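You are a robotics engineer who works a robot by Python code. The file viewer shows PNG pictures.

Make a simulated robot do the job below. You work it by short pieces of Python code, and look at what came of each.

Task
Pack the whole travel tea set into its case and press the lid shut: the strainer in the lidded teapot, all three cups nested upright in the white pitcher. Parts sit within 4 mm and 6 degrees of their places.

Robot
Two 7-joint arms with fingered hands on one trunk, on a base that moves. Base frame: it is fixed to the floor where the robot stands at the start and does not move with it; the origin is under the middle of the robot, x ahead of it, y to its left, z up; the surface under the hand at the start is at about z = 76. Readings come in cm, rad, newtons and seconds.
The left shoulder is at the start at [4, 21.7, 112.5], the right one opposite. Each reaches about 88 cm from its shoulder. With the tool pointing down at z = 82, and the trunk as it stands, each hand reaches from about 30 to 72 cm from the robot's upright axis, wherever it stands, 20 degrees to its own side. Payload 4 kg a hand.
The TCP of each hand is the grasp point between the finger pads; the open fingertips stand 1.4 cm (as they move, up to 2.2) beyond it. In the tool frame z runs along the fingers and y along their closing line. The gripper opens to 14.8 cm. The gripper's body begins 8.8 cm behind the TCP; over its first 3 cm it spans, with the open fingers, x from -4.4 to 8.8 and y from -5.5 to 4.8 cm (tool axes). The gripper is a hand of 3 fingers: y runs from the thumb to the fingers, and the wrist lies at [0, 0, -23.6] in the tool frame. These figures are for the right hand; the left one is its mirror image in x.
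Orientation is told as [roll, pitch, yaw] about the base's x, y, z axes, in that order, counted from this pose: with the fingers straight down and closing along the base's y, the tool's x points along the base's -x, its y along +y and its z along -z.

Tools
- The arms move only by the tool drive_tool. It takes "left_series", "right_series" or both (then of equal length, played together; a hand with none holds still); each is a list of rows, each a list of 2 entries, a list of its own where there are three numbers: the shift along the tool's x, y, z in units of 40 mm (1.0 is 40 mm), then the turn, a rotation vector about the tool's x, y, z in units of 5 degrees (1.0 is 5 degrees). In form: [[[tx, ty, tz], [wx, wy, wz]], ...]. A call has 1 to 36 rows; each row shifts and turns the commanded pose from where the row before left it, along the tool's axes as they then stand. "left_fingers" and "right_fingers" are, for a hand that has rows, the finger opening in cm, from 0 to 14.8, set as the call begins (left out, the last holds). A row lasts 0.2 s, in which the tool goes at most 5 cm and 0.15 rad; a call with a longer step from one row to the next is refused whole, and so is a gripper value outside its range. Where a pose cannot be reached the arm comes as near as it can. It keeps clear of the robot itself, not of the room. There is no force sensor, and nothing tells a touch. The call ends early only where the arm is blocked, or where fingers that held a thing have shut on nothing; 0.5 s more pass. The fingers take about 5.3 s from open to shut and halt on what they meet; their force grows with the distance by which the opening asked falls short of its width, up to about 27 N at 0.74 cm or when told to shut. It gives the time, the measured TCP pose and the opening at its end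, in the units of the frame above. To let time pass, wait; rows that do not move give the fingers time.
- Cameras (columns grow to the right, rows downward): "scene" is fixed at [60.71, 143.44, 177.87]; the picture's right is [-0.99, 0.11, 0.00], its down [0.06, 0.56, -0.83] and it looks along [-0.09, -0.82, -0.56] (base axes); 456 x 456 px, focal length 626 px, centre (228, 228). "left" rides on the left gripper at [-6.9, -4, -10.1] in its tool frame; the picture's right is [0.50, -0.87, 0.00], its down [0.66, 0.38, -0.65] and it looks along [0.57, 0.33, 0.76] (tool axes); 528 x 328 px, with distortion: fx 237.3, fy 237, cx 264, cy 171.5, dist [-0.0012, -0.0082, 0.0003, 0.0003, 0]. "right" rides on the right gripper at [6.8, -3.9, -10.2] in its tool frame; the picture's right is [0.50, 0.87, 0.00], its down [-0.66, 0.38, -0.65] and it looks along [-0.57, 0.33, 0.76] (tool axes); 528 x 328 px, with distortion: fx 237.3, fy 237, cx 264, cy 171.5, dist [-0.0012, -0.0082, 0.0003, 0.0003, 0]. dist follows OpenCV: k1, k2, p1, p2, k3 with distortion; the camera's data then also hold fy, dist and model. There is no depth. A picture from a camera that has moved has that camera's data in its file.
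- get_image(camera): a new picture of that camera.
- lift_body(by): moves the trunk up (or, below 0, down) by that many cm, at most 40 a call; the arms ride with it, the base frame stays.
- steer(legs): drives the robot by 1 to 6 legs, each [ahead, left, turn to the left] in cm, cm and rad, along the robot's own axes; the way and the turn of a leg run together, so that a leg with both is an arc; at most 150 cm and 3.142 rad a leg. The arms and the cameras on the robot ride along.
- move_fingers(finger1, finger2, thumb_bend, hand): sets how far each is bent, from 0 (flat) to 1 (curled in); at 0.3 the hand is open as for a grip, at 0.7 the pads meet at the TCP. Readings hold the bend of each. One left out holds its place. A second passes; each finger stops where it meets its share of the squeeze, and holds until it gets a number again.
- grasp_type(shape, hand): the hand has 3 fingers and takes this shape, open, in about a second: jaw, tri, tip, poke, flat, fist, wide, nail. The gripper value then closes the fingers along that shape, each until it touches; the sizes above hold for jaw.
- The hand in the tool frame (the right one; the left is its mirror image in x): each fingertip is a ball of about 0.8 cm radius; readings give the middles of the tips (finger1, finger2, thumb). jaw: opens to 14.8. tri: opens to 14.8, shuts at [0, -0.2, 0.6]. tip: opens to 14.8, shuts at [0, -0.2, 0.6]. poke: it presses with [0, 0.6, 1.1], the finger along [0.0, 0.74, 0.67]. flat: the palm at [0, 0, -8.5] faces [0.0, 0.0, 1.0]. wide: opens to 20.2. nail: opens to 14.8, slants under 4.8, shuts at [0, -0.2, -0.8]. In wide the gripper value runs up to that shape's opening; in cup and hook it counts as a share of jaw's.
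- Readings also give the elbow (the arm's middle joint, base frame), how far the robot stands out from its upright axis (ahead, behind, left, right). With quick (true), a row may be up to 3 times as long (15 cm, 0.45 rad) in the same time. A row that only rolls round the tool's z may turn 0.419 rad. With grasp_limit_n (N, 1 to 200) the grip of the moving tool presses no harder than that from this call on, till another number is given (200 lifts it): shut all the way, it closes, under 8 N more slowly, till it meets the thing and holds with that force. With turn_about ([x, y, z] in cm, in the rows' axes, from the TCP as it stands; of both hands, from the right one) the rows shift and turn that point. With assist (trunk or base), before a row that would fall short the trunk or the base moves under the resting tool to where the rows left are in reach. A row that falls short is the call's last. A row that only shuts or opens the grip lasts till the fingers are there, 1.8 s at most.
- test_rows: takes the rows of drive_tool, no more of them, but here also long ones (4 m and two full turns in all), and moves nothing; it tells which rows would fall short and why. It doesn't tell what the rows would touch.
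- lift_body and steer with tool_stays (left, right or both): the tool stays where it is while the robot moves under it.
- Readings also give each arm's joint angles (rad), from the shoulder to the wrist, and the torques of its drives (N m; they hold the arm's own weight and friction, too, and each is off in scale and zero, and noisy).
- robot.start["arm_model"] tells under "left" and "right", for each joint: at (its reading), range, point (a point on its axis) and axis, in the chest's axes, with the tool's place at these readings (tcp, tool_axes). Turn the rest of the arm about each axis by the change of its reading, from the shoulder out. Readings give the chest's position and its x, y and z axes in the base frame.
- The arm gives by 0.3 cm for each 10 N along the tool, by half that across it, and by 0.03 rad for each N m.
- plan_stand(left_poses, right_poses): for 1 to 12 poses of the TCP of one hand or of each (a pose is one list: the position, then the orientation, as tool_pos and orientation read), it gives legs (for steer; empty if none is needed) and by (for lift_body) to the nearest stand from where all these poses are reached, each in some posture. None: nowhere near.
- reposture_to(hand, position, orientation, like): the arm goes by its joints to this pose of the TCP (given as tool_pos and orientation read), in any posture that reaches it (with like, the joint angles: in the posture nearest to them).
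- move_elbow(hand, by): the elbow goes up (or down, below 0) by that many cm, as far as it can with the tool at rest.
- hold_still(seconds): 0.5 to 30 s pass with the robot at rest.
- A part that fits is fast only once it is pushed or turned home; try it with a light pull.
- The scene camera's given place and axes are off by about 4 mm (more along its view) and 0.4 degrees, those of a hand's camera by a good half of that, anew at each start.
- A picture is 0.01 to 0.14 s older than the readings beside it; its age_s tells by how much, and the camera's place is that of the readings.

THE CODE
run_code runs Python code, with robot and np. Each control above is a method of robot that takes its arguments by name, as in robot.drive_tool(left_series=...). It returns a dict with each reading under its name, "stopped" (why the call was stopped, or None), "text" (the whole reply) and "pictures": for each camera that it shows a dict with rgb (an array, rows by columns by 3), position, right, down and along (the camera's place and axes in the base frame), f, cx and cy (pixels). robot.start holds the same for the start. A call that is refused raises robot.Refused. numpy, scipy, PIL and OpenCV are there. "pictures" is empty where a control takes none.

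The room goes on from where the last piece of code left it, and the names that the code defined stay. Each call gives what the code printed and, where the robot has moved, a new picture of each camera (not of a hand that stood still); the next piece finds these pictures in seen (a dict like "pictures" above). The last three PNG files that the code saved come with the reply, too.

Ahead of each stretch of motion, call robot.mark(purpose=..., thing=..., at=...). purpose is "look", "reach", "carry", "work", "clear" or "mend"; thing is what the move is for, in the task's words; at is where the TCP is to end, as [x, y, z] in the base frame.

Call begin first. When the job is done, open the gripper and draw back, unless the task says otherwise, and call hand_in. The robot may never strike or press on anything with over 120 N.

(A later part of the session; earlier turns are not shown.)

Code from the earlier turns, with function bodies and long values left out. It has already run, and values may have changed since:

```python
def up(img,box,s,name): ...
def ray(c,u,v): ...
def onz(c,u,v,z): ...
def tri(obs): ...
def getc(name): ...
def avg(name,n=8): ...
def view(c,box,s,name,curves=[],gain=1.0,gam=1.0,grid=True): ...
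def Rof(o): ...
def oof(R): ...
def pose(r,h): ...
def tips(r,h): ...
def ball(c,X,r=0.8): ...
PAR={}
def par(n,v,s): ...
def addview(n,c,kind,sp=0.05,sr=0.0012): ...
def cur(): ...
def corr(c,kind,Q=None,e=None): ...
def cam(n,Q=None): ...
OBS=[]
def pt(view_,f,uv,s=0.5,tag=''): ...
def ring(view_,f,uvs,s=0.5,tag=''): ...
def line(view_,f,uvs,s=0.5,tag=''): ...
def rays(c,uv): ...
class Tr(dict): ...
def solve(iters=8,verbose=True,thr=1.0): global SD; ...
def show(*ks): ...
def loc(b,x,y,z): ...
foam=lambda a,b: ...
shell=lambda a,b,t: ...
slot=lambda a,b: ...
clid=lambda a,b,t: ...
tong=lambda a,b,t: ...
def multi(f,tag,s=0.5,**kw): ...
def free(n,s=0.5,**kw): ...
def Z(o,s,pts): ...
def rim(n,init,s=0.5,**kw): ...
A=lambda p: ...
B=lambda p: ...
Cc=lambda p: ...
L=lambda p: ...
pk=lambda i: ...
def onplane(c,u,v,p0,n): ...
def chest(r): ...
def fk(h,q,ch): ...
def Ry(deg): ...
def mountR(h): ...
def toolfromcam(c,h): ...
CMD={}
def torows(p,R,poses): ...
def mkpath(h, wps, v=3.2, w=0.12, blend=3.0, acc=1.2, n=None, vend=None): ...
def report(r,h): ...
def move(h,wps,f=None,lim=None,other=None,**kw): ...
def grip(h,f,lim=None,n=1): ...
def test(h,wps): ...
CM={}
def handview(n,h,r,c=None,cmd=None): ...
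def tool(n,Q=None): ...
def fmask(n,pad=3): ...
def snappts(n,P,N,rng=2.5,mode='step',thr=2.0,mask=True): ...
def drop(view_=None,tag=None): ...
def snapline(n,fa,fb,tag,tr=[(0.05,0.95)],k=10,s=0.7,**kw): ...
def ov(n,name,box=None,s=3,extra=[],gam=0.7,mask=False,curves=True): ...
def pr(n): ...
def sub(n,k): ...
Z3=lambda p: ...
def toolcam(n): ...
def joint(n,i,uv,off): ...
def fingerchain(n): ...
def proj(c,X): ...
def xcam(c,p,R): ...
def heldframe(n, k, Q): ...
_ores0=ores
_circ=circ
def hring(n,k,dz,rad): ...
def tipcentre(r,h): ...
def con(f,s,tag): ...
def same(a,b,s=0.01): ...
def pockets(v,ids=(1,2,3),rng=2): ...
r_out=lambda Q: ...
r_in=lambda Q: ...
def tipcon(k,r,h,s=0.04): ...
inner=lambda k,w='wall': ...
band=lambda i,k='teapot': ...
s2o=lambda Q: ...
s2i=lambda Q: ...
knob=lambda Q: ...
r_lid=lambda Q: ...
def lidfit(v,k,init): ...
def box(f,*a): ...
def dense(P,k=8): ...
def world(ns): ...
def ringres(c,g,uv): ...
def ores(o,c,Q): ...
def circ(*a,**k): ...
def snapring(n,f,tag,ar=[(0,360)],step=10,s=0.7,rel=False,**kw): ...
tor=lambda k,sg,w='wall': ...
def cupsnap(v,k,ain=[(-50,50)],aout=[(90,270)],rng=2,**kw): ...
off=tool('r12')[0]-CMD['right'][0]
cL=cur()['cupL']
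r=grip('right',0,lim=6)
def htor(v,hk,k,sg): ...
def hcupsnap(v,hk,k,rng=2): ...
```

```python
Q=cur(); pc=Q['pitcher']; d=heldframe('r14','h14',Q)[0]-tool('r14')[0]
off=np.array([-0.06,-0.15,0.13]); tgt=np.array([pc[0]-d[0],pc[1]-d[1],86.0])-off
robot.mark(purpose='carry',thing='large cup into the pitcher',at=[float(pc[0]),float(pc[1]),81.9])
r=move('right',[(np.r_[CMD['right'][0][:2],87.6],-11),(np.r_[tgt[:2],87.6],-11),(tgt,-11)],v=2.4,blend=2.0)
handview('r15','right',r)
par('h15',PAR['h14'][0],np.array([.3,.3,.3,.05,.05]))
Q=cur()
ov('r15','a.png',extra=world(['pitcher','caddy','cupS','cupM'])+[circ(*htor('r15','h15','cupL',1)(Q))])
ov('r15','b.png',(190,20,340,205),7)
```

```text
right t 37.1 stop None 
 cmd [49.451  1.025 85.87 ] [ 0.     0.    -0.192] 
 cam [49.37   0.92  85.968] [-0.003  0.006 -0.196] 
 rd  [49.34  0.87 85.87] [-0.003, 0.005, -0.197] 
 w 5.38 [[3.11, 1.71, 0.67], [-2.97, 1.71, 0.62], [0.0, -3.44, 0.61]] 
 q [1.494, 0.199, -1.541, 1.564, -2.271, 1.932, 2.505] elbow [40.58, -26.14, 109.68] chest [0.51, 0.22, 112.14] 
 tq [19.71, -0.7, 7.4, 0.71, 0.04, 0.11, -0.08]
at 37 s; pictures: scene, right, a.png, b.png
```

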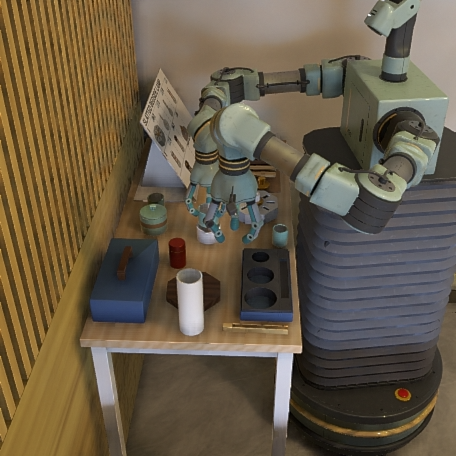

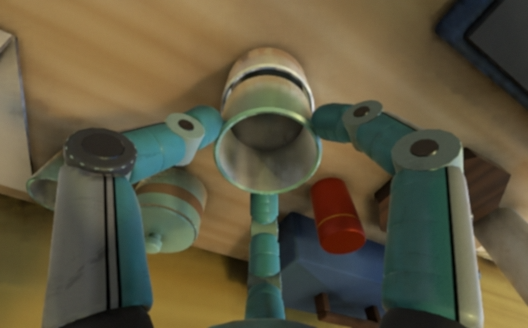

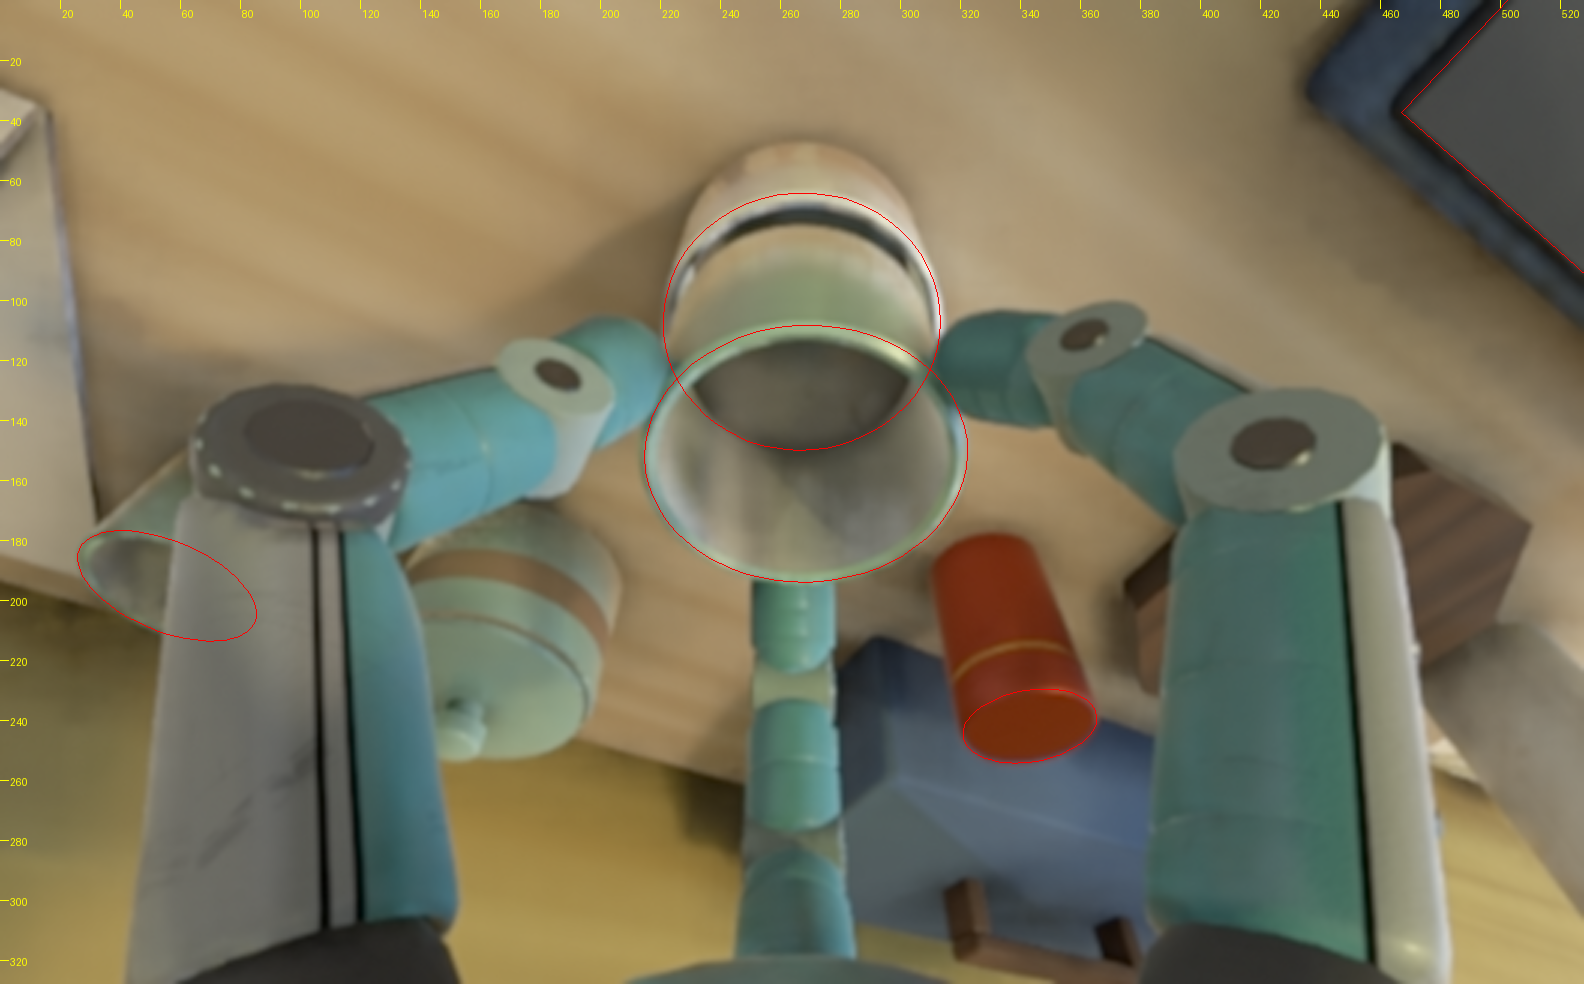

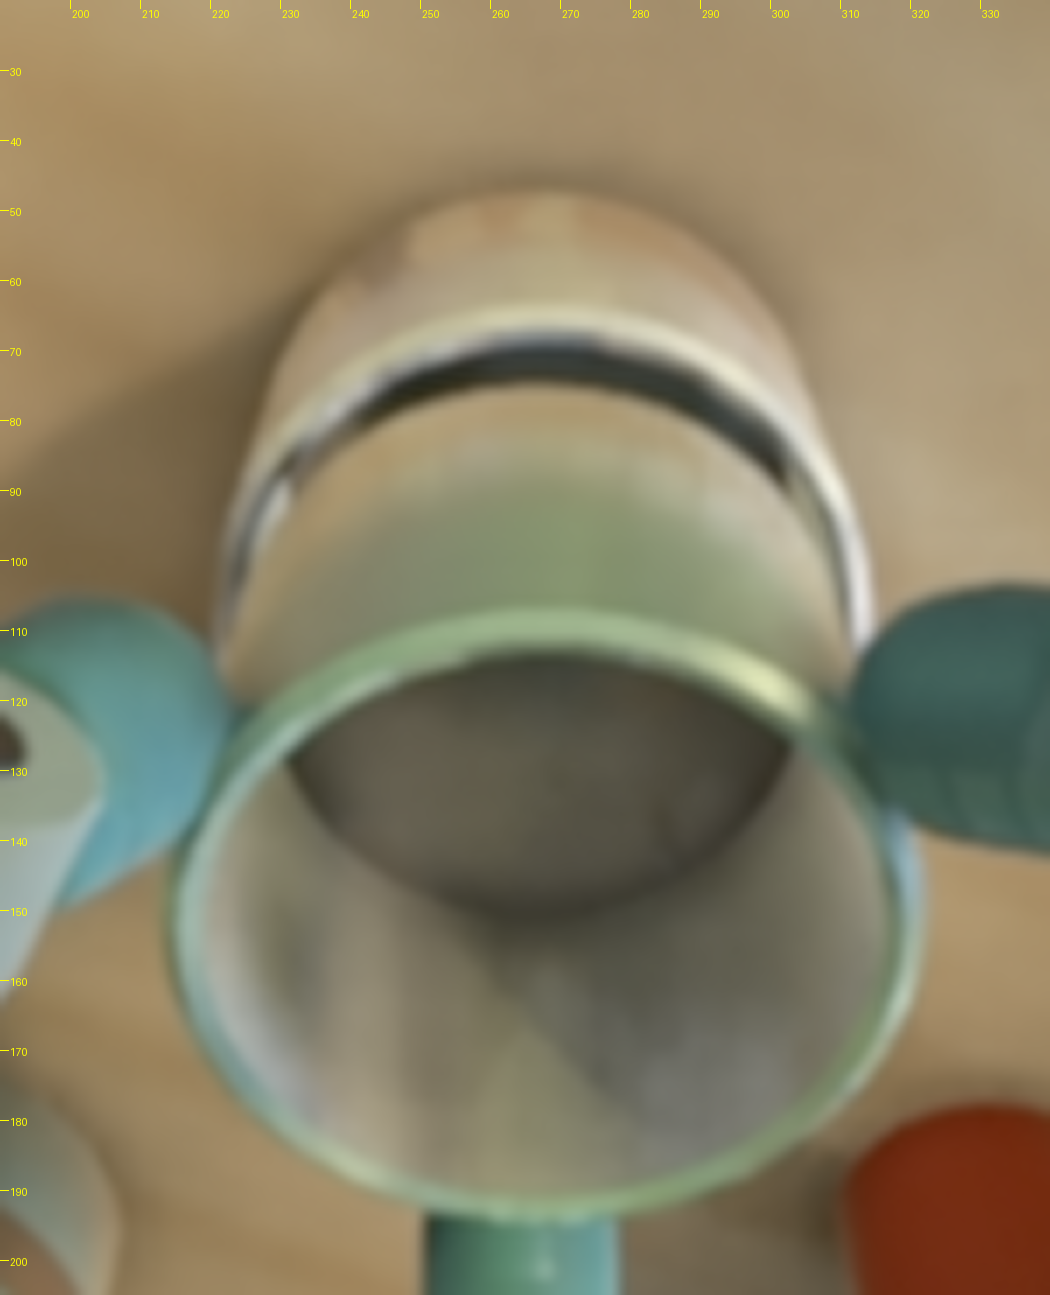

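```python
for i,o in enumerate(OBS):
    if o[5].startswith('tipc'): OBS[i]=(*o[:4],0.07,o[5])
for k in('cupL','cupM','cupS','pitcher'): par('zb'+k,0.5,0.4)
bot=lambda k:(lambda Q:np.r_[Q[k][:2],Q['tz'][0]+Q['zb'+k][0],Q[k][3]])
hbot=lambda v,hk,k:hring(v,hk,lambda Q:Q['tz'][0]+Q['zb'+k][0]-Q[k][2],lambda Q:Q[k][3])
def botsnap(v,k,rng=2,ar=[(-50,50)]): snapring(v,bot(k),k+'_b',ar,rel=True,mode='dn',rng=rng)
def hbotsnap(v,hk,k,rng=2): snapring(v,hbot(v,hk,k),'hb',[(-40,40)],rel=True,mode='dn',rng=rng,mask=False)
multi(foam(1,-1),'f+-',r15=(467.7,37.3))
for it in range(2):
    for v in('r12','r13'): botsnap(v,'cupL',3-it)
    for v in('r12','r13','r14','r15','r7'): botsnap(v,'pitcher',3-it)
    for v in('r4','r5','r9','r10'): botsnap(v,'cupM',3-it)
    hbotsnap('r14','h14','cupL',3-it); hbotsnap('r15','h15','cupL',3-it); hcupsnap('r15','h15','cupL')
    cupsnap('r15','pitcher',[(-50,50)],[(80,90),(-90,-80)],mask=False)
    snapring('r15','caddy','caddy',[(90,270)],rel=True,step=20,rng=2)
    snapline('r15',foam(1,-1),foam(1,1),'foam+x',k=40,rng=1.5,thr=4);snapline('r15',foam(1,-1),foam(-1,-1),'foam-y',k=20,rng=1.5,thr=4)
    solve(verbose=False)
def rel(v,hk,k,tk):
    Q=cur();p,R=heldframe(v,hk,Q);H=Q[k][2]-Q['tz'][0];b=p-H*R[:,2];t=Q[tk] if isinstance(tk,str) else tk(Q)
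    print('rim',p,'foot',b,'axis',R[:,2],'\ntarget',t,'\nrim-target',p-t[:3],'foot-target',b-t[:3],'off',tool(v)[0]-CM[v][0]);return p,b,t
show('h14','h15','zbcupL','zbpitcher','zbcupM','wall','v_r15');rel('r15','h15','cupL','pitcher')
ov('r15','b.png',(190,20,340,205),7)
```

```text
h14 [ 0.072  0.16   0.212  0.012 -0.006] +- [0.036 0.036 0.097 0.007 0.006]
h15 [ 0.091  0.165  0.228  0.017 -0.01 ] +- [0.038 0.037 0.096 0.007 0.006]
zbcupL [0.198] +- [0.082]
zbpitcher [0.371] +- [0.066]
zbcupM [0.417] +- [0.117]
wall [0.241] +- [0.014]
v_r15 [ 0.016 -0.059  0.005  0.    -0.001  0.001] +- [0.033 0.035 0.039 0.001 0.001 0.001]
rim [49.316  1.025 85.701] foot [49.321  0.934 81.151] axis [-0.001  0.02   1.   ] 
target [49.338  1.03  80.401  3.27 ] 
rim-target [-0.023 -0.005  5.299] foot-target [-0.017 -0.096  0.75 ] off [-0.078 -0.178  0.058]
at 37 s; pictures: b.png
```

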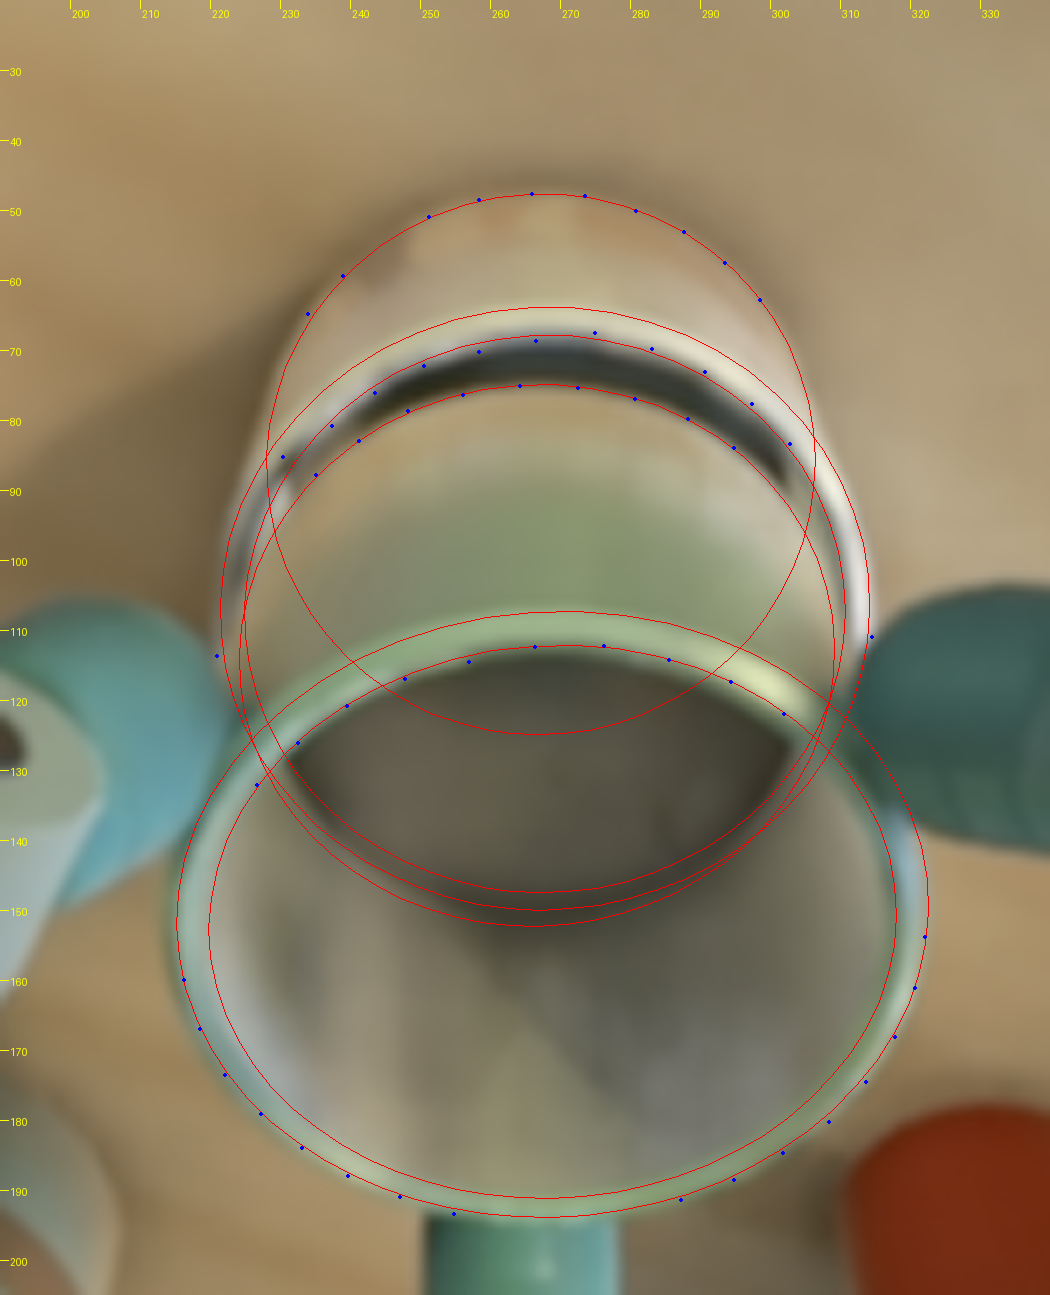

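```python
p0=CMD['right'][0]+[0.02,0.06,0]
r=move('right',[(p0+[0,0,-1.6],-11)],v=0.7,acc=0.4)
def anchors15(v):
    snapring(v,'caddy','caddy',[(90,270)],rel=True,step=20,rng=2)
    snapline(v,foam(1,-1),foam(1,1),'foam+x',k=40,rng=2,thr=4);snapline(v,foam(1,-1),foam(-1,-1),'foam-y',k=20,rng=2,thr=4)
def heldfit(v,r,hk,prev,k,tk='pitcher',anch=anchors15,h='right'):
    handview(v,h,r); par(hk,PAR[prev][0],np.array([.3,.3,.3,.05,.05]))
    for it in range(2):
        botsnap(v,'pitcher',3-it); hcupsnap(v,hk,k,3-it)
        if it: anch(v)
        solve(verbose=False,iters=3)
    show(prev,hk); rel(v,hk,k,tk)
heldfit('r16',r,'h16','h15','cupL')
ov('r16','b.png',(190,20,340,205),6,curves=False)
```

```text
right t 38.3 stop None 
 cmd [49.471  1.085 84.27 ] [ 0.     0.    -0.192] 
 cam [49.405  1.041 84.329] [-0.003  0.003 -0.197] 
 rd  [49.43  0.91 84.22] [-0.003, 0.003, -0.197] 
 w 5.38 [[3.11, 1.71, 0.67], [-2.97, 1.71, 0.62], [0.0, -3.44, 0.61]] 
 q [1.466, 0.194, -1.552, 1.552, -2.288, 1.908, 2.51] elbow [40.42, -25.76, 108.3] chest [0.51, 0.21, 112.14] 
 tq [18.88, -1.06, 7.43, 0.72, -0.03, 0.02, -0.05]
h15 [ 0.093  0.165  0.199  0.017 -0.01 ] +- [0.038 0.037 0.093 0.007 0.006]
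h16 [-0.088  0.226  0.465 -0.006 -0.055] +- [0.052 0.042 0.105 0.013 0.013]
rim [49.551  1.184 83.845] foot [49.787  1.151 79.297] axis [-0.052  0.007  0.999] 
target [49.335  1.03  80.424  3.267] 
rim-target [0.216 0.155 3.422] foot-target [ 0.451  0.121 -1.126] off [-0.05  -0.104  0.042]
at 38 s; pictures: scene, right, b.png
```

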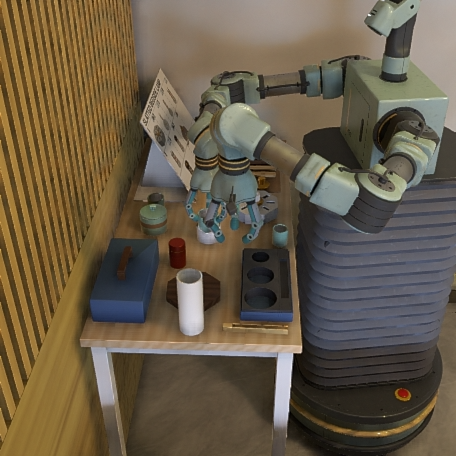

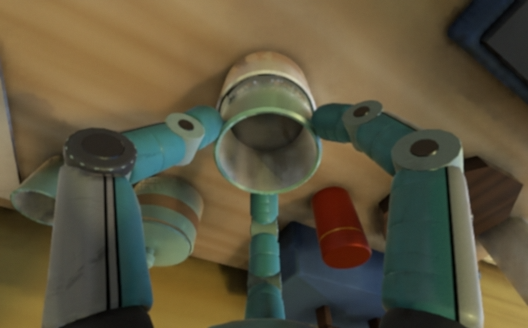

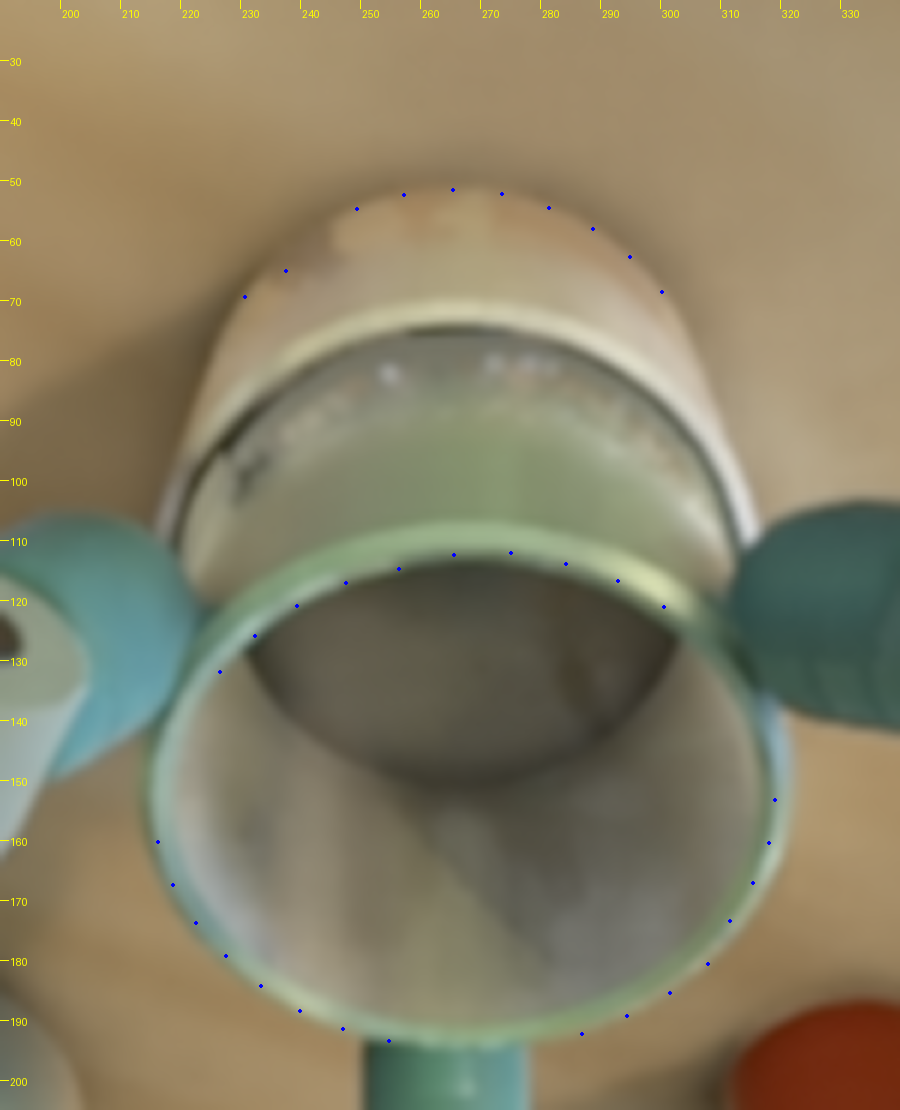

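```python
drop('r16','hin');drop('r16','hout')
p0=CMD['right'][0]+[-0.02,-0.06,0]; p0[2]=81.85
r=move('right',[(p0,-11)],v=0.9,acc=0.5)
handview('r17','right',r)
robot.mark(purpose='clear',thing='large cup',at=[49.35,1.0,81.9])
r=grip('right',6.6)
handview('r18','right',r)
Q=cur()
ov('r17','a.png',(190,20,340,205),5);ov('r18','b.png',(190,20,340,205),5,extra=[circ(*Q['pitcher'])])
ov('r18','c.png',extra=world(['pitcher','caddy','cupS','cupM']))
```

```text
right t 39.6 stop None 
 cmd [49.451  1.025 81.85 ] [ 0.     0.    -0.192] 
 cam [49.439  0.906 81.921] [-0.003  0.004 -0.196] 
 rd  [49.39  0.94 81.79] [-0.003, 0.003, -0.197] 
 w 5.38 [[3.11, 1.71, 0.67], [-2.97, 1.71, 0.62], [0.0, -3.44, 0.61]] 
 q [1.424, 0.194, -1.566, 1.541, -2.311, 1.874, 2.519] elbow [40.14, -25.71, 107.16] chest [0.51, 0.21, 112.14] 
 tq [18.78, -1.1, 7.33, 0.88, -0.04, 0.03, -0.05]
right t 40.7 stop None 
 cmd [49.451  1.025 81.85 ] [ 0.     0.    -0.192] 
 cam [49.44   0.911 81.953] [-0.002  0.004 -0.196] 
 rd  [49.38  0.95 81.82] [-0.003, 0.003, -0.197] 
 w 6.5 [[3.49, 2.19, 0.65], [-3.5, 2.04, 0.57], [0.01, -4.09, 0.65]] 
 q [1.424, 0.194, -1.564, 1.541, -2.311, 1.874, 2.519] elbow [40.14, -25.71, 107.16] chest [0.5, 0.21, 112.14] 
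 tq [18.84, -0.51, 7.17, 0.94, 0.01, 0.09, -0.07]
at 41 s; pictures: scene, right, a.png, b.png, c.png
```

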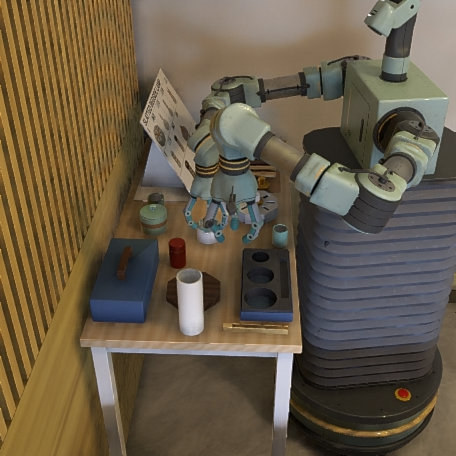

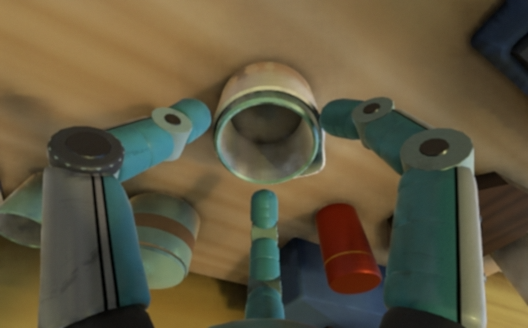

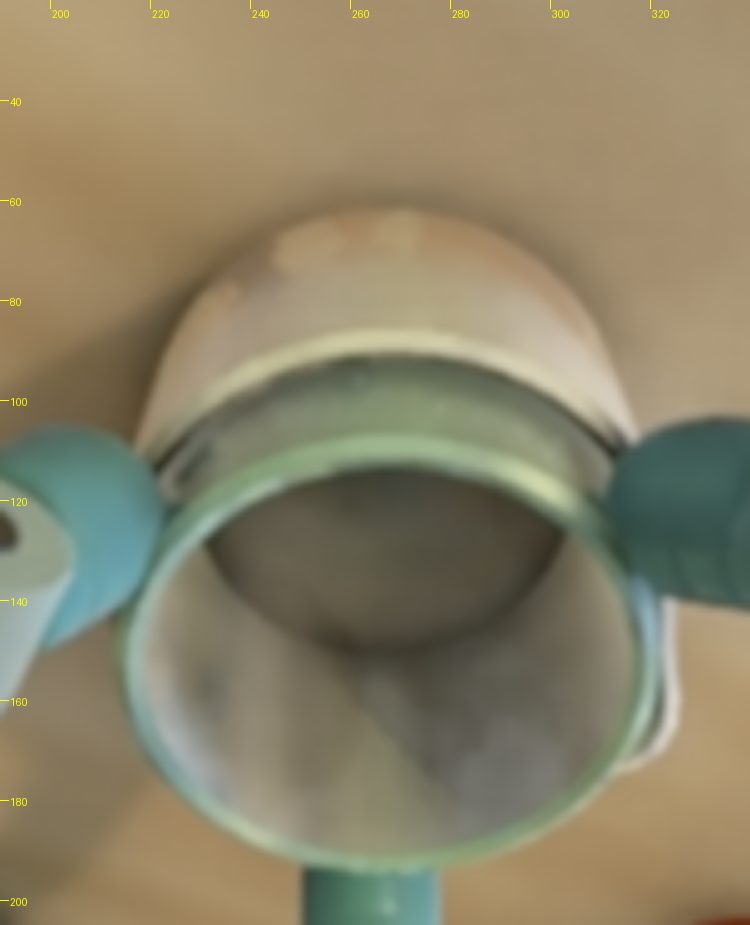

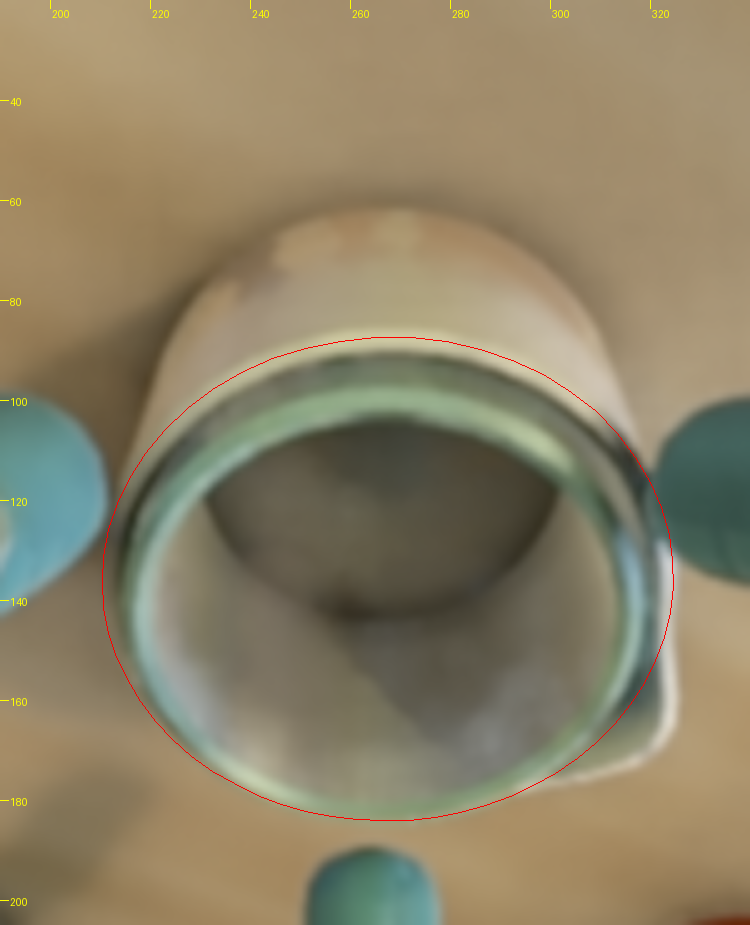

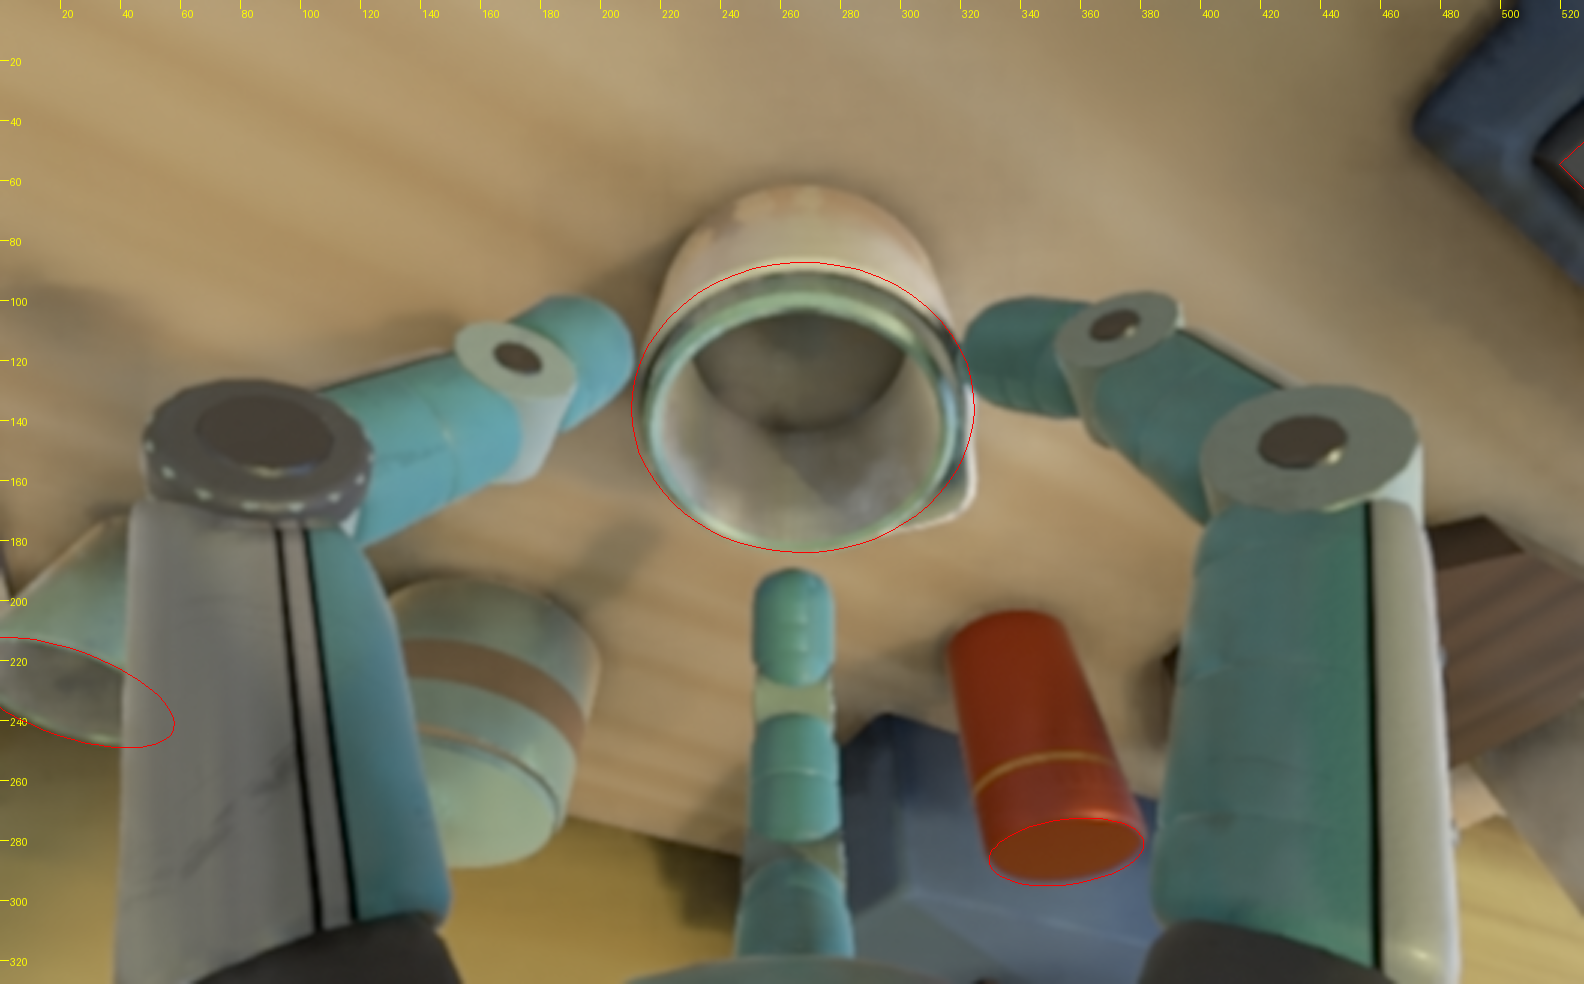

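```python
par('cupL2',[49.35,1.03,80.9,2.86],np.array([1,1,1,1])); con(lambda Q:Q['cupL2'][3]-Q['cupL'][3],0.002,'rr')
for it in range(2):
    botsnap('r18','pitcher',3-it); cupsnap('r18','cupL2',aout=[(160,250)],rng=3-it); snapring('r18',tor('pitcher',-1),'pitcher_in',[(-40,40)],rel=True,mode='up',rng=2); snapring('r18','caddy','caddy',[(90,270)],rel=True,step=20,rng=2)
    solve(verbose=False,iters=3)
show('cupL2','pitcher')
view(cam('r0'),(0,0,220,260),5,'a.png',gam=.9); view(cam('l1'),(300,230,420,328),10,'b.png',gam=.9); view(cam('r7'),(0,60,260,328),5,'c.png')
```

```text
cupL2 [49.416  1.068 80.802  2.862] +- [0.051 0.047 0.112 0.01 ]
pitcher [49.332  1.028 80.406  3.265] +- [0.037 0.037 0.093 0.011]
at 41 s; pictures: a.png, b.png, c.png
```

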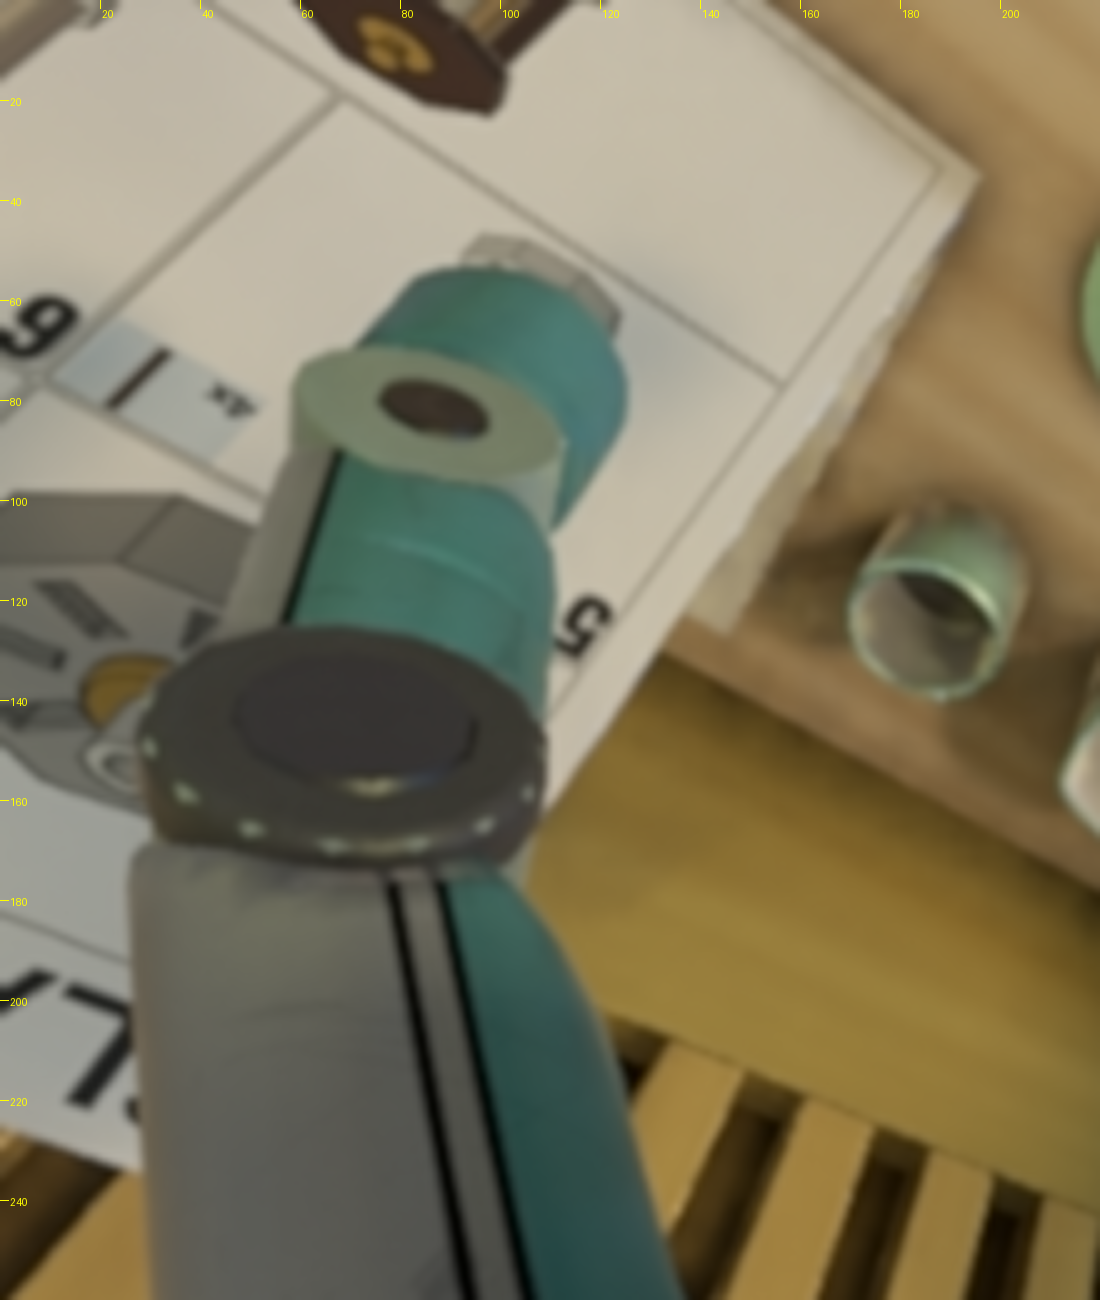

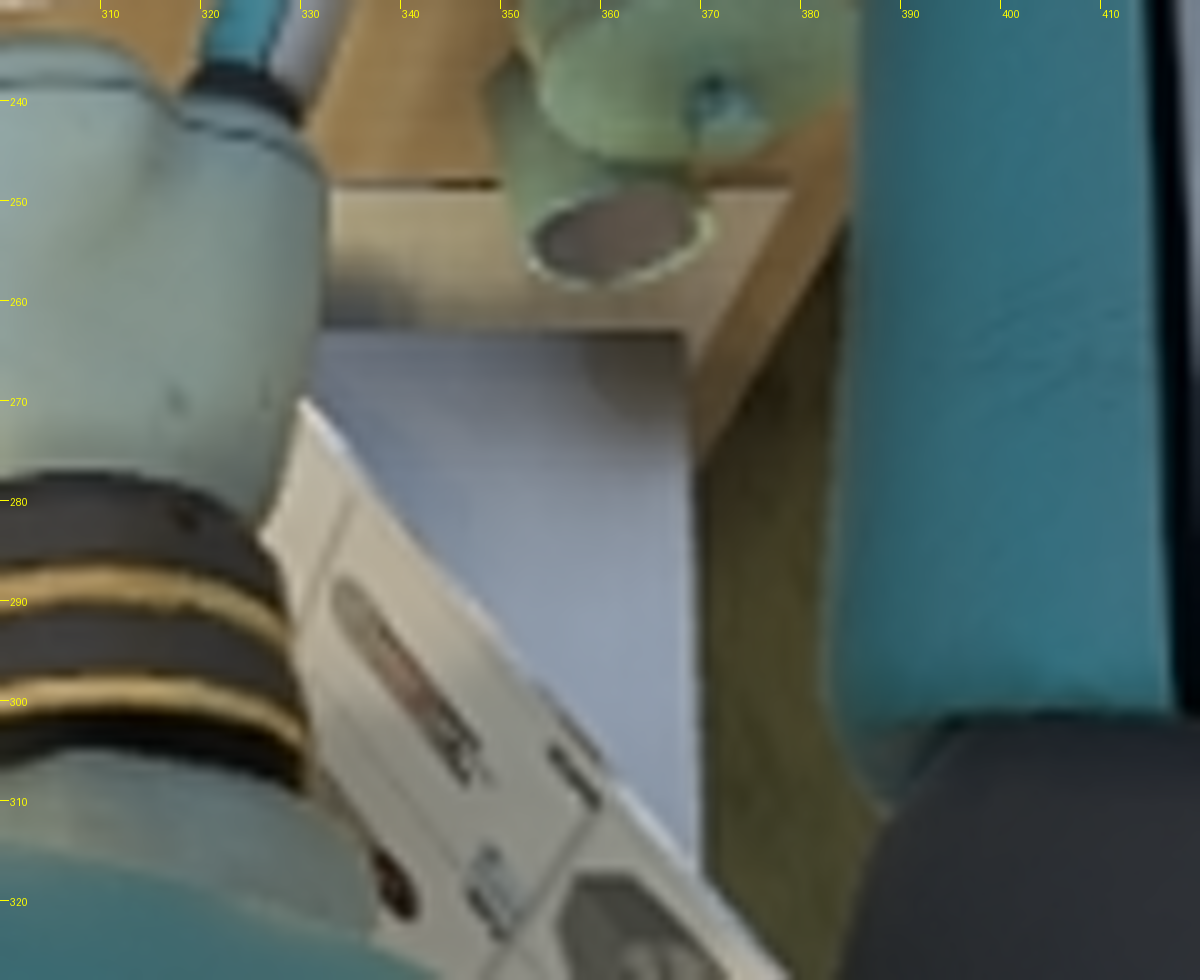

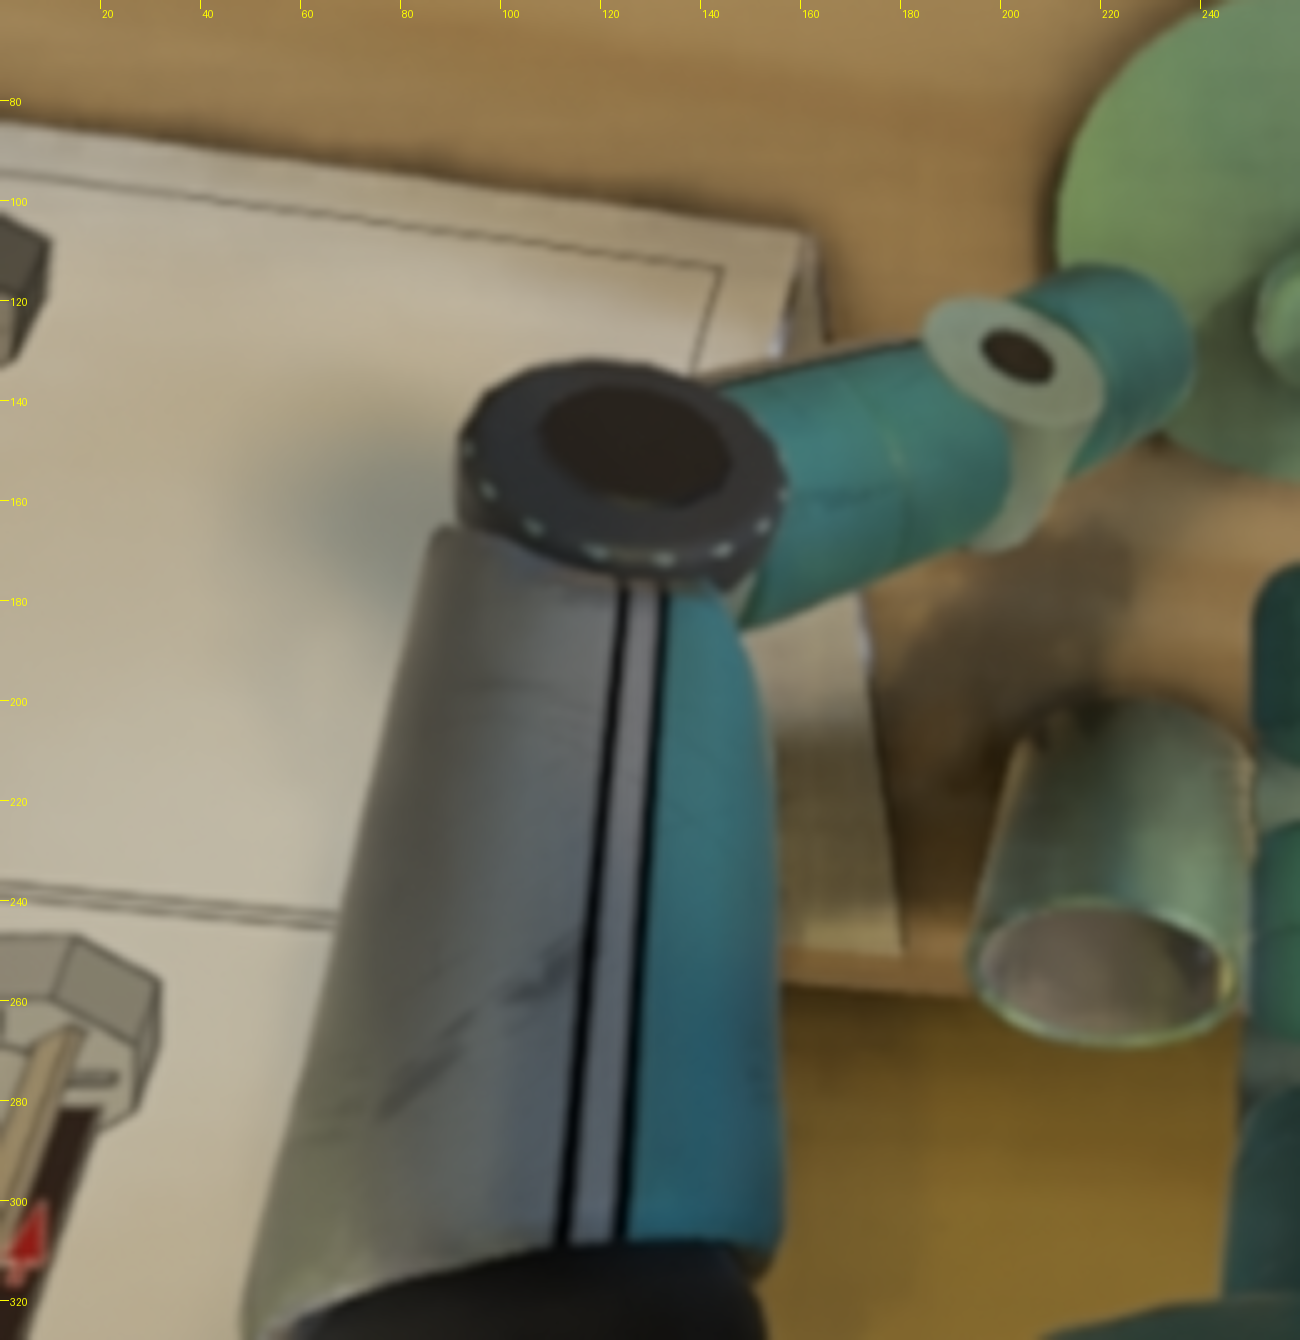

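```python
def plane(c,a,b):
    n=np.cross(ray(c,*a),ray(c,*b));n/=np.linalg.norm(n);return n,n@c['position']
pl=[plane(cam('r0'),(196,35),(110,161.5)),plane(cam('l1'),(330.5,269.5),(379,327.5)),plane(cam('s0'),(139.8,122.5),(195.5,201)),]
E={}
for z in(76.3,85,92,97,102.3):
    A_=np.array([n[:2] for n,d in pl]);b=np.array([d-n[2]*z for n,d in pl]);x=np.linalg.lstsq(A_,b,rcond=None)[0];E[z]=np.r_[x,z];print(E[z],A_@x-b)
print('plate corner',onz(cam('r9'),105,147.5,76.3),'top',proj(cam('s0'),E[102.3]))
e0,e1=E[76.3],E[102.3]; eu=(e1-e0)/np.linalg.norm(e1-e0); ew=np.cross(eu,[0,0,1]);ew/=np.linalg.norm(ew);print(ew)
def d_sheet(X):
    a=np.clip((X-e0)@eu,0,np.linalg.norm(e1-e0)+.3);b=np.clip((X-e0)@ew,0,45);return np.linalg.norm(X-e0-a[:,None]*eu-b[:,None]*ew,axis=1)-0.1
def d_cyl(X,x,y,zt,r,zb=70):
    a=np.hypot(X[:,0]-x,X[:,1]-y)-r;b=np.maximum(X[:,2]-zt,zb-X[:,2]);return np.hypot(np.maximum(a,0),np.maximum(b,0))+np.minimum(np.maximum(a,b),0)
def d_box(X,b,hx,hy,zt):
    c,s=np.cos(b[2]),np.sin(b[2]);u=np.abs(c*(X[:,0]-b[0])+s*(X[:,1]-b[1]))-hx;v=np.abs(-s*(X[:,0]-b[0])+c*(X[:,1]-b[1]))-hy;w=X[:,2]-zt
    q=np.stack([u,v,w],1);return np.linalg.norm(np.maximum(q,0),axis=1)+np.minimum(q.max(1),0)
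def handmodel(h,w):
    s=1 if h=='right' else -1;rho=w/2+.8;P=[];lab=[]
    for i,u in enumerate([np.array([s*.866,.5,0]),np.array([-s*.866,.5,0]),np.array([0,-1.,0])]):
        t=u*rho+[0,0,.6];tl=np.radians(np.interp(rho,[0.8,3.7,5.6,8.2],[55,45,28,-12] if i<2 else [36,25,10,-8]));dj=t+2.15*(u*np.sin(tl)-[0,0,np.cos(tl)])
        mj=u*np.interp(rho,[0.8,1.4,3.7,5.6,8.2],[4.0,4.4,5.95,6.67,6.6])+[0,0,np.interp(rho,[.8,3.7,5.6],[-3.9,-4.35,-4.8])];rt=u*3.6+[0,0,-9.5];nn=np.cross(u,[0,0,1])
        for a,b,ra in[(t,dj,.86),(dj,mj,.95),(mj,rt,1.05)]:
            for k in np.linspace(0,1,6):P.append(np.r_[a+(b-a)*k,ra]);lab.append('f%d'%i)
        for j,ra,hw in[(dj,.9,.95),(mj,1.15,1.15)]:
            for a in np.arange(0,6.28,.52):
                for sg in(-1,1):P.append(np.r_[j+sg*hw*nn+ra*(np.cos(a)*u+np.sin(a)*np.array([0,0,1])),0]);lab.append('j%d'%i)
    for z in np.arange(-8.8,-28,-1):
        ra=np.interp(-z,[8.8,11.5,14.5,19,21,27],[4.8,4.8,3.3,3.2,4.4,4.4])
        for a in np.arange(0,6.28,.2):P.append([ra*np.cos(a),ra*np.sin(a),z,0]);lab.append('body')
    u=np.array([s*.866,-.5,0])
    for rr,z,ra in[(5.5,-11.2,.7),(7,-11.2,.7),(8.3,-10.7,1.4),(9,-11.5,1.4)]:P.append(np.r_[u*rr+[0,0,z],ra]);lab.append('cam')
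    return np.array(P),lab
def clear(h,poses,w,obs,extra=None):
    M,lab=handmodel(h,w);out={}
    if extra is not None: M=np.r_[M,extra];lab=lab+['held']*len(extra)
    for k,f in obs.items():
        best=(99,)
        for j,(p,R) in enumerate(poses):
            d=f(p+M[:,:3]@R.T)-M[:,3];i=np.argmin(d)
            if d[i]<best[0]:best=(round(float(d[i]),2),lab[i],j)
        out[k]=best
    return out
def heldcyl(r,z0,z1): return np.array([[r*np.cos(a),r*np.sin(a),z,0] for a in np.arange(0,6.28,.2) for z in np.linspace(z0,z1,4)])
Q=cur();cM=Q['cupM'];tp=Q['teapot']
OB={'sheet':d_sheet,'teapot':lambda X:np.minimum(np.minimum(d_cyl(X,tp[0],tp[1],82.2,3.9),d_cyl(X,tp[0],tp[1],83.9,1)),d_cyl(X,tp[0]+1.65,tp[1]-2.86,81.8,1)),'caddy':lambda X:d_cyl(X,58.5,11.9,83.15,2.1)}
for ps in(-80,-90,-95,-100,-105,-110,135):
    print(ps,clear('right',[(np.array([cM[0],cM[1],z]),Ry(ps)) for z in(81.2,82,83,84)],6.2,OB))
for ps in(-90,-95,-100,-105):
    test('right',[([49.4,1,87],-11),([56,-6,87],(ps-11)/2),([cM[0]+.3,cM[1]+2,87],ps),([cM[0],cM[1],84],ps),([cM[0],cM[1],81],ps)])
```

```text
[ 51.53  -18.283  76.3  ] [ 0.003 -0.045 -0.043]
[ 56.518 -19.032  85.   ] [ 0.001 -0.019 -0.018]
[ 60.532 -19.634  92.   ] [-0.     0.002  0.002]
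[ 63.398 -20.065  97.   ] [-0.001  0.017  0.017]
[ 66.437 -20.521 102.3  ] [-0.002  0.033  0.032]
plate corner [ 70.274 -21.155  76.3  ] top [[139.403 122.137]]
[-0.149 -0.989  0.   ]
-80 {'sheet': (0.42, 'body', 3), 'teapot': (-0.45, 'j0', 0), 'caddy': (18.56, 'j0', 0)}
-90 {'sheet': (0.38, 'body', 3), 'teapot': (-0.03, 'j0', 0), 'caddy': (17.89, 'cam', 0)}
-95 {'sheet': (0.45, 'body', 2), 'teapot': (0.11, 'j0', 0), 'caddy': (17.6, 'cam', 0)}
-100 {'sheet': (0.37, 'body', 3), 'teapot': (0.48, 'j0', 0), 'caddy': (17.39, 'cam', 0)}
-105 {'sheet': (0.46, 'body', 2), 'teapot': (0.95, 'j0', 0), 'caddy': (17.27, 'cam', 0)}
-110 {'sheet': (0.39, 'body', 3), 'teapot': (1.47, 'j0', 0), 'caddy': (17.23, 'cam', 0)}
135 {'sheet': (0.38, 'body', 3), 'teapot': (1.23, 'j2', 0), 'caddy': (20.73, 'j2', 0)}
every row is in reach
right fingertips at the last pose, as now bent (base frame): [[65.4, -11.5, 80.5], [65.3, -18.5, 80.5], [59.2, -15.0, 80.5]]
right hand would fall short: row 5 (row 5: joint 5, 7 at its end (1 is at the shoulder); short by 3.0 cm and 0.017 rad; another posture of the arm reaches the last pose; with assist the robot looks for a place from which the rows are in reach)
right fingertips at the last pose, as now bent (base frame): [[65.7, -11.7, 80.5], [65.0, -18.6, 80.5], [59.2, -14.6, 80.5]]
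right hand would fall short: row 3, 4, 5 (row 3: joint 5, 7 at its end (1 is at the shoulder); short by 1.5 cm and 0.14 rad; another posture of the arm reaches the last pose; with assist the robot looks for a place from which the rows are in reach)
right fingertips at the last pose, as now bent (base frame): [[65.9, -11.9, 80.5], [64.6, -18.8, 80.5], [59.2, -14.2, 80.5]]
right hand would fall short: row 3, 4, 5 (row 3: joint 5, 7 at its end (1 is at the shoulder); short by 3.2 cm and 0.279 rad; another posture of the arm reaches the last pose; with assist the robot looks for a place from which the rows are in reach)
right fingertips at the last pose, as now bent (base frame): [[66.2, -12.1, 80.5], [64.3, -18.9, 80.5], [59.3, -13.9, 80.5]]
at 41 s; pictures: scene
```

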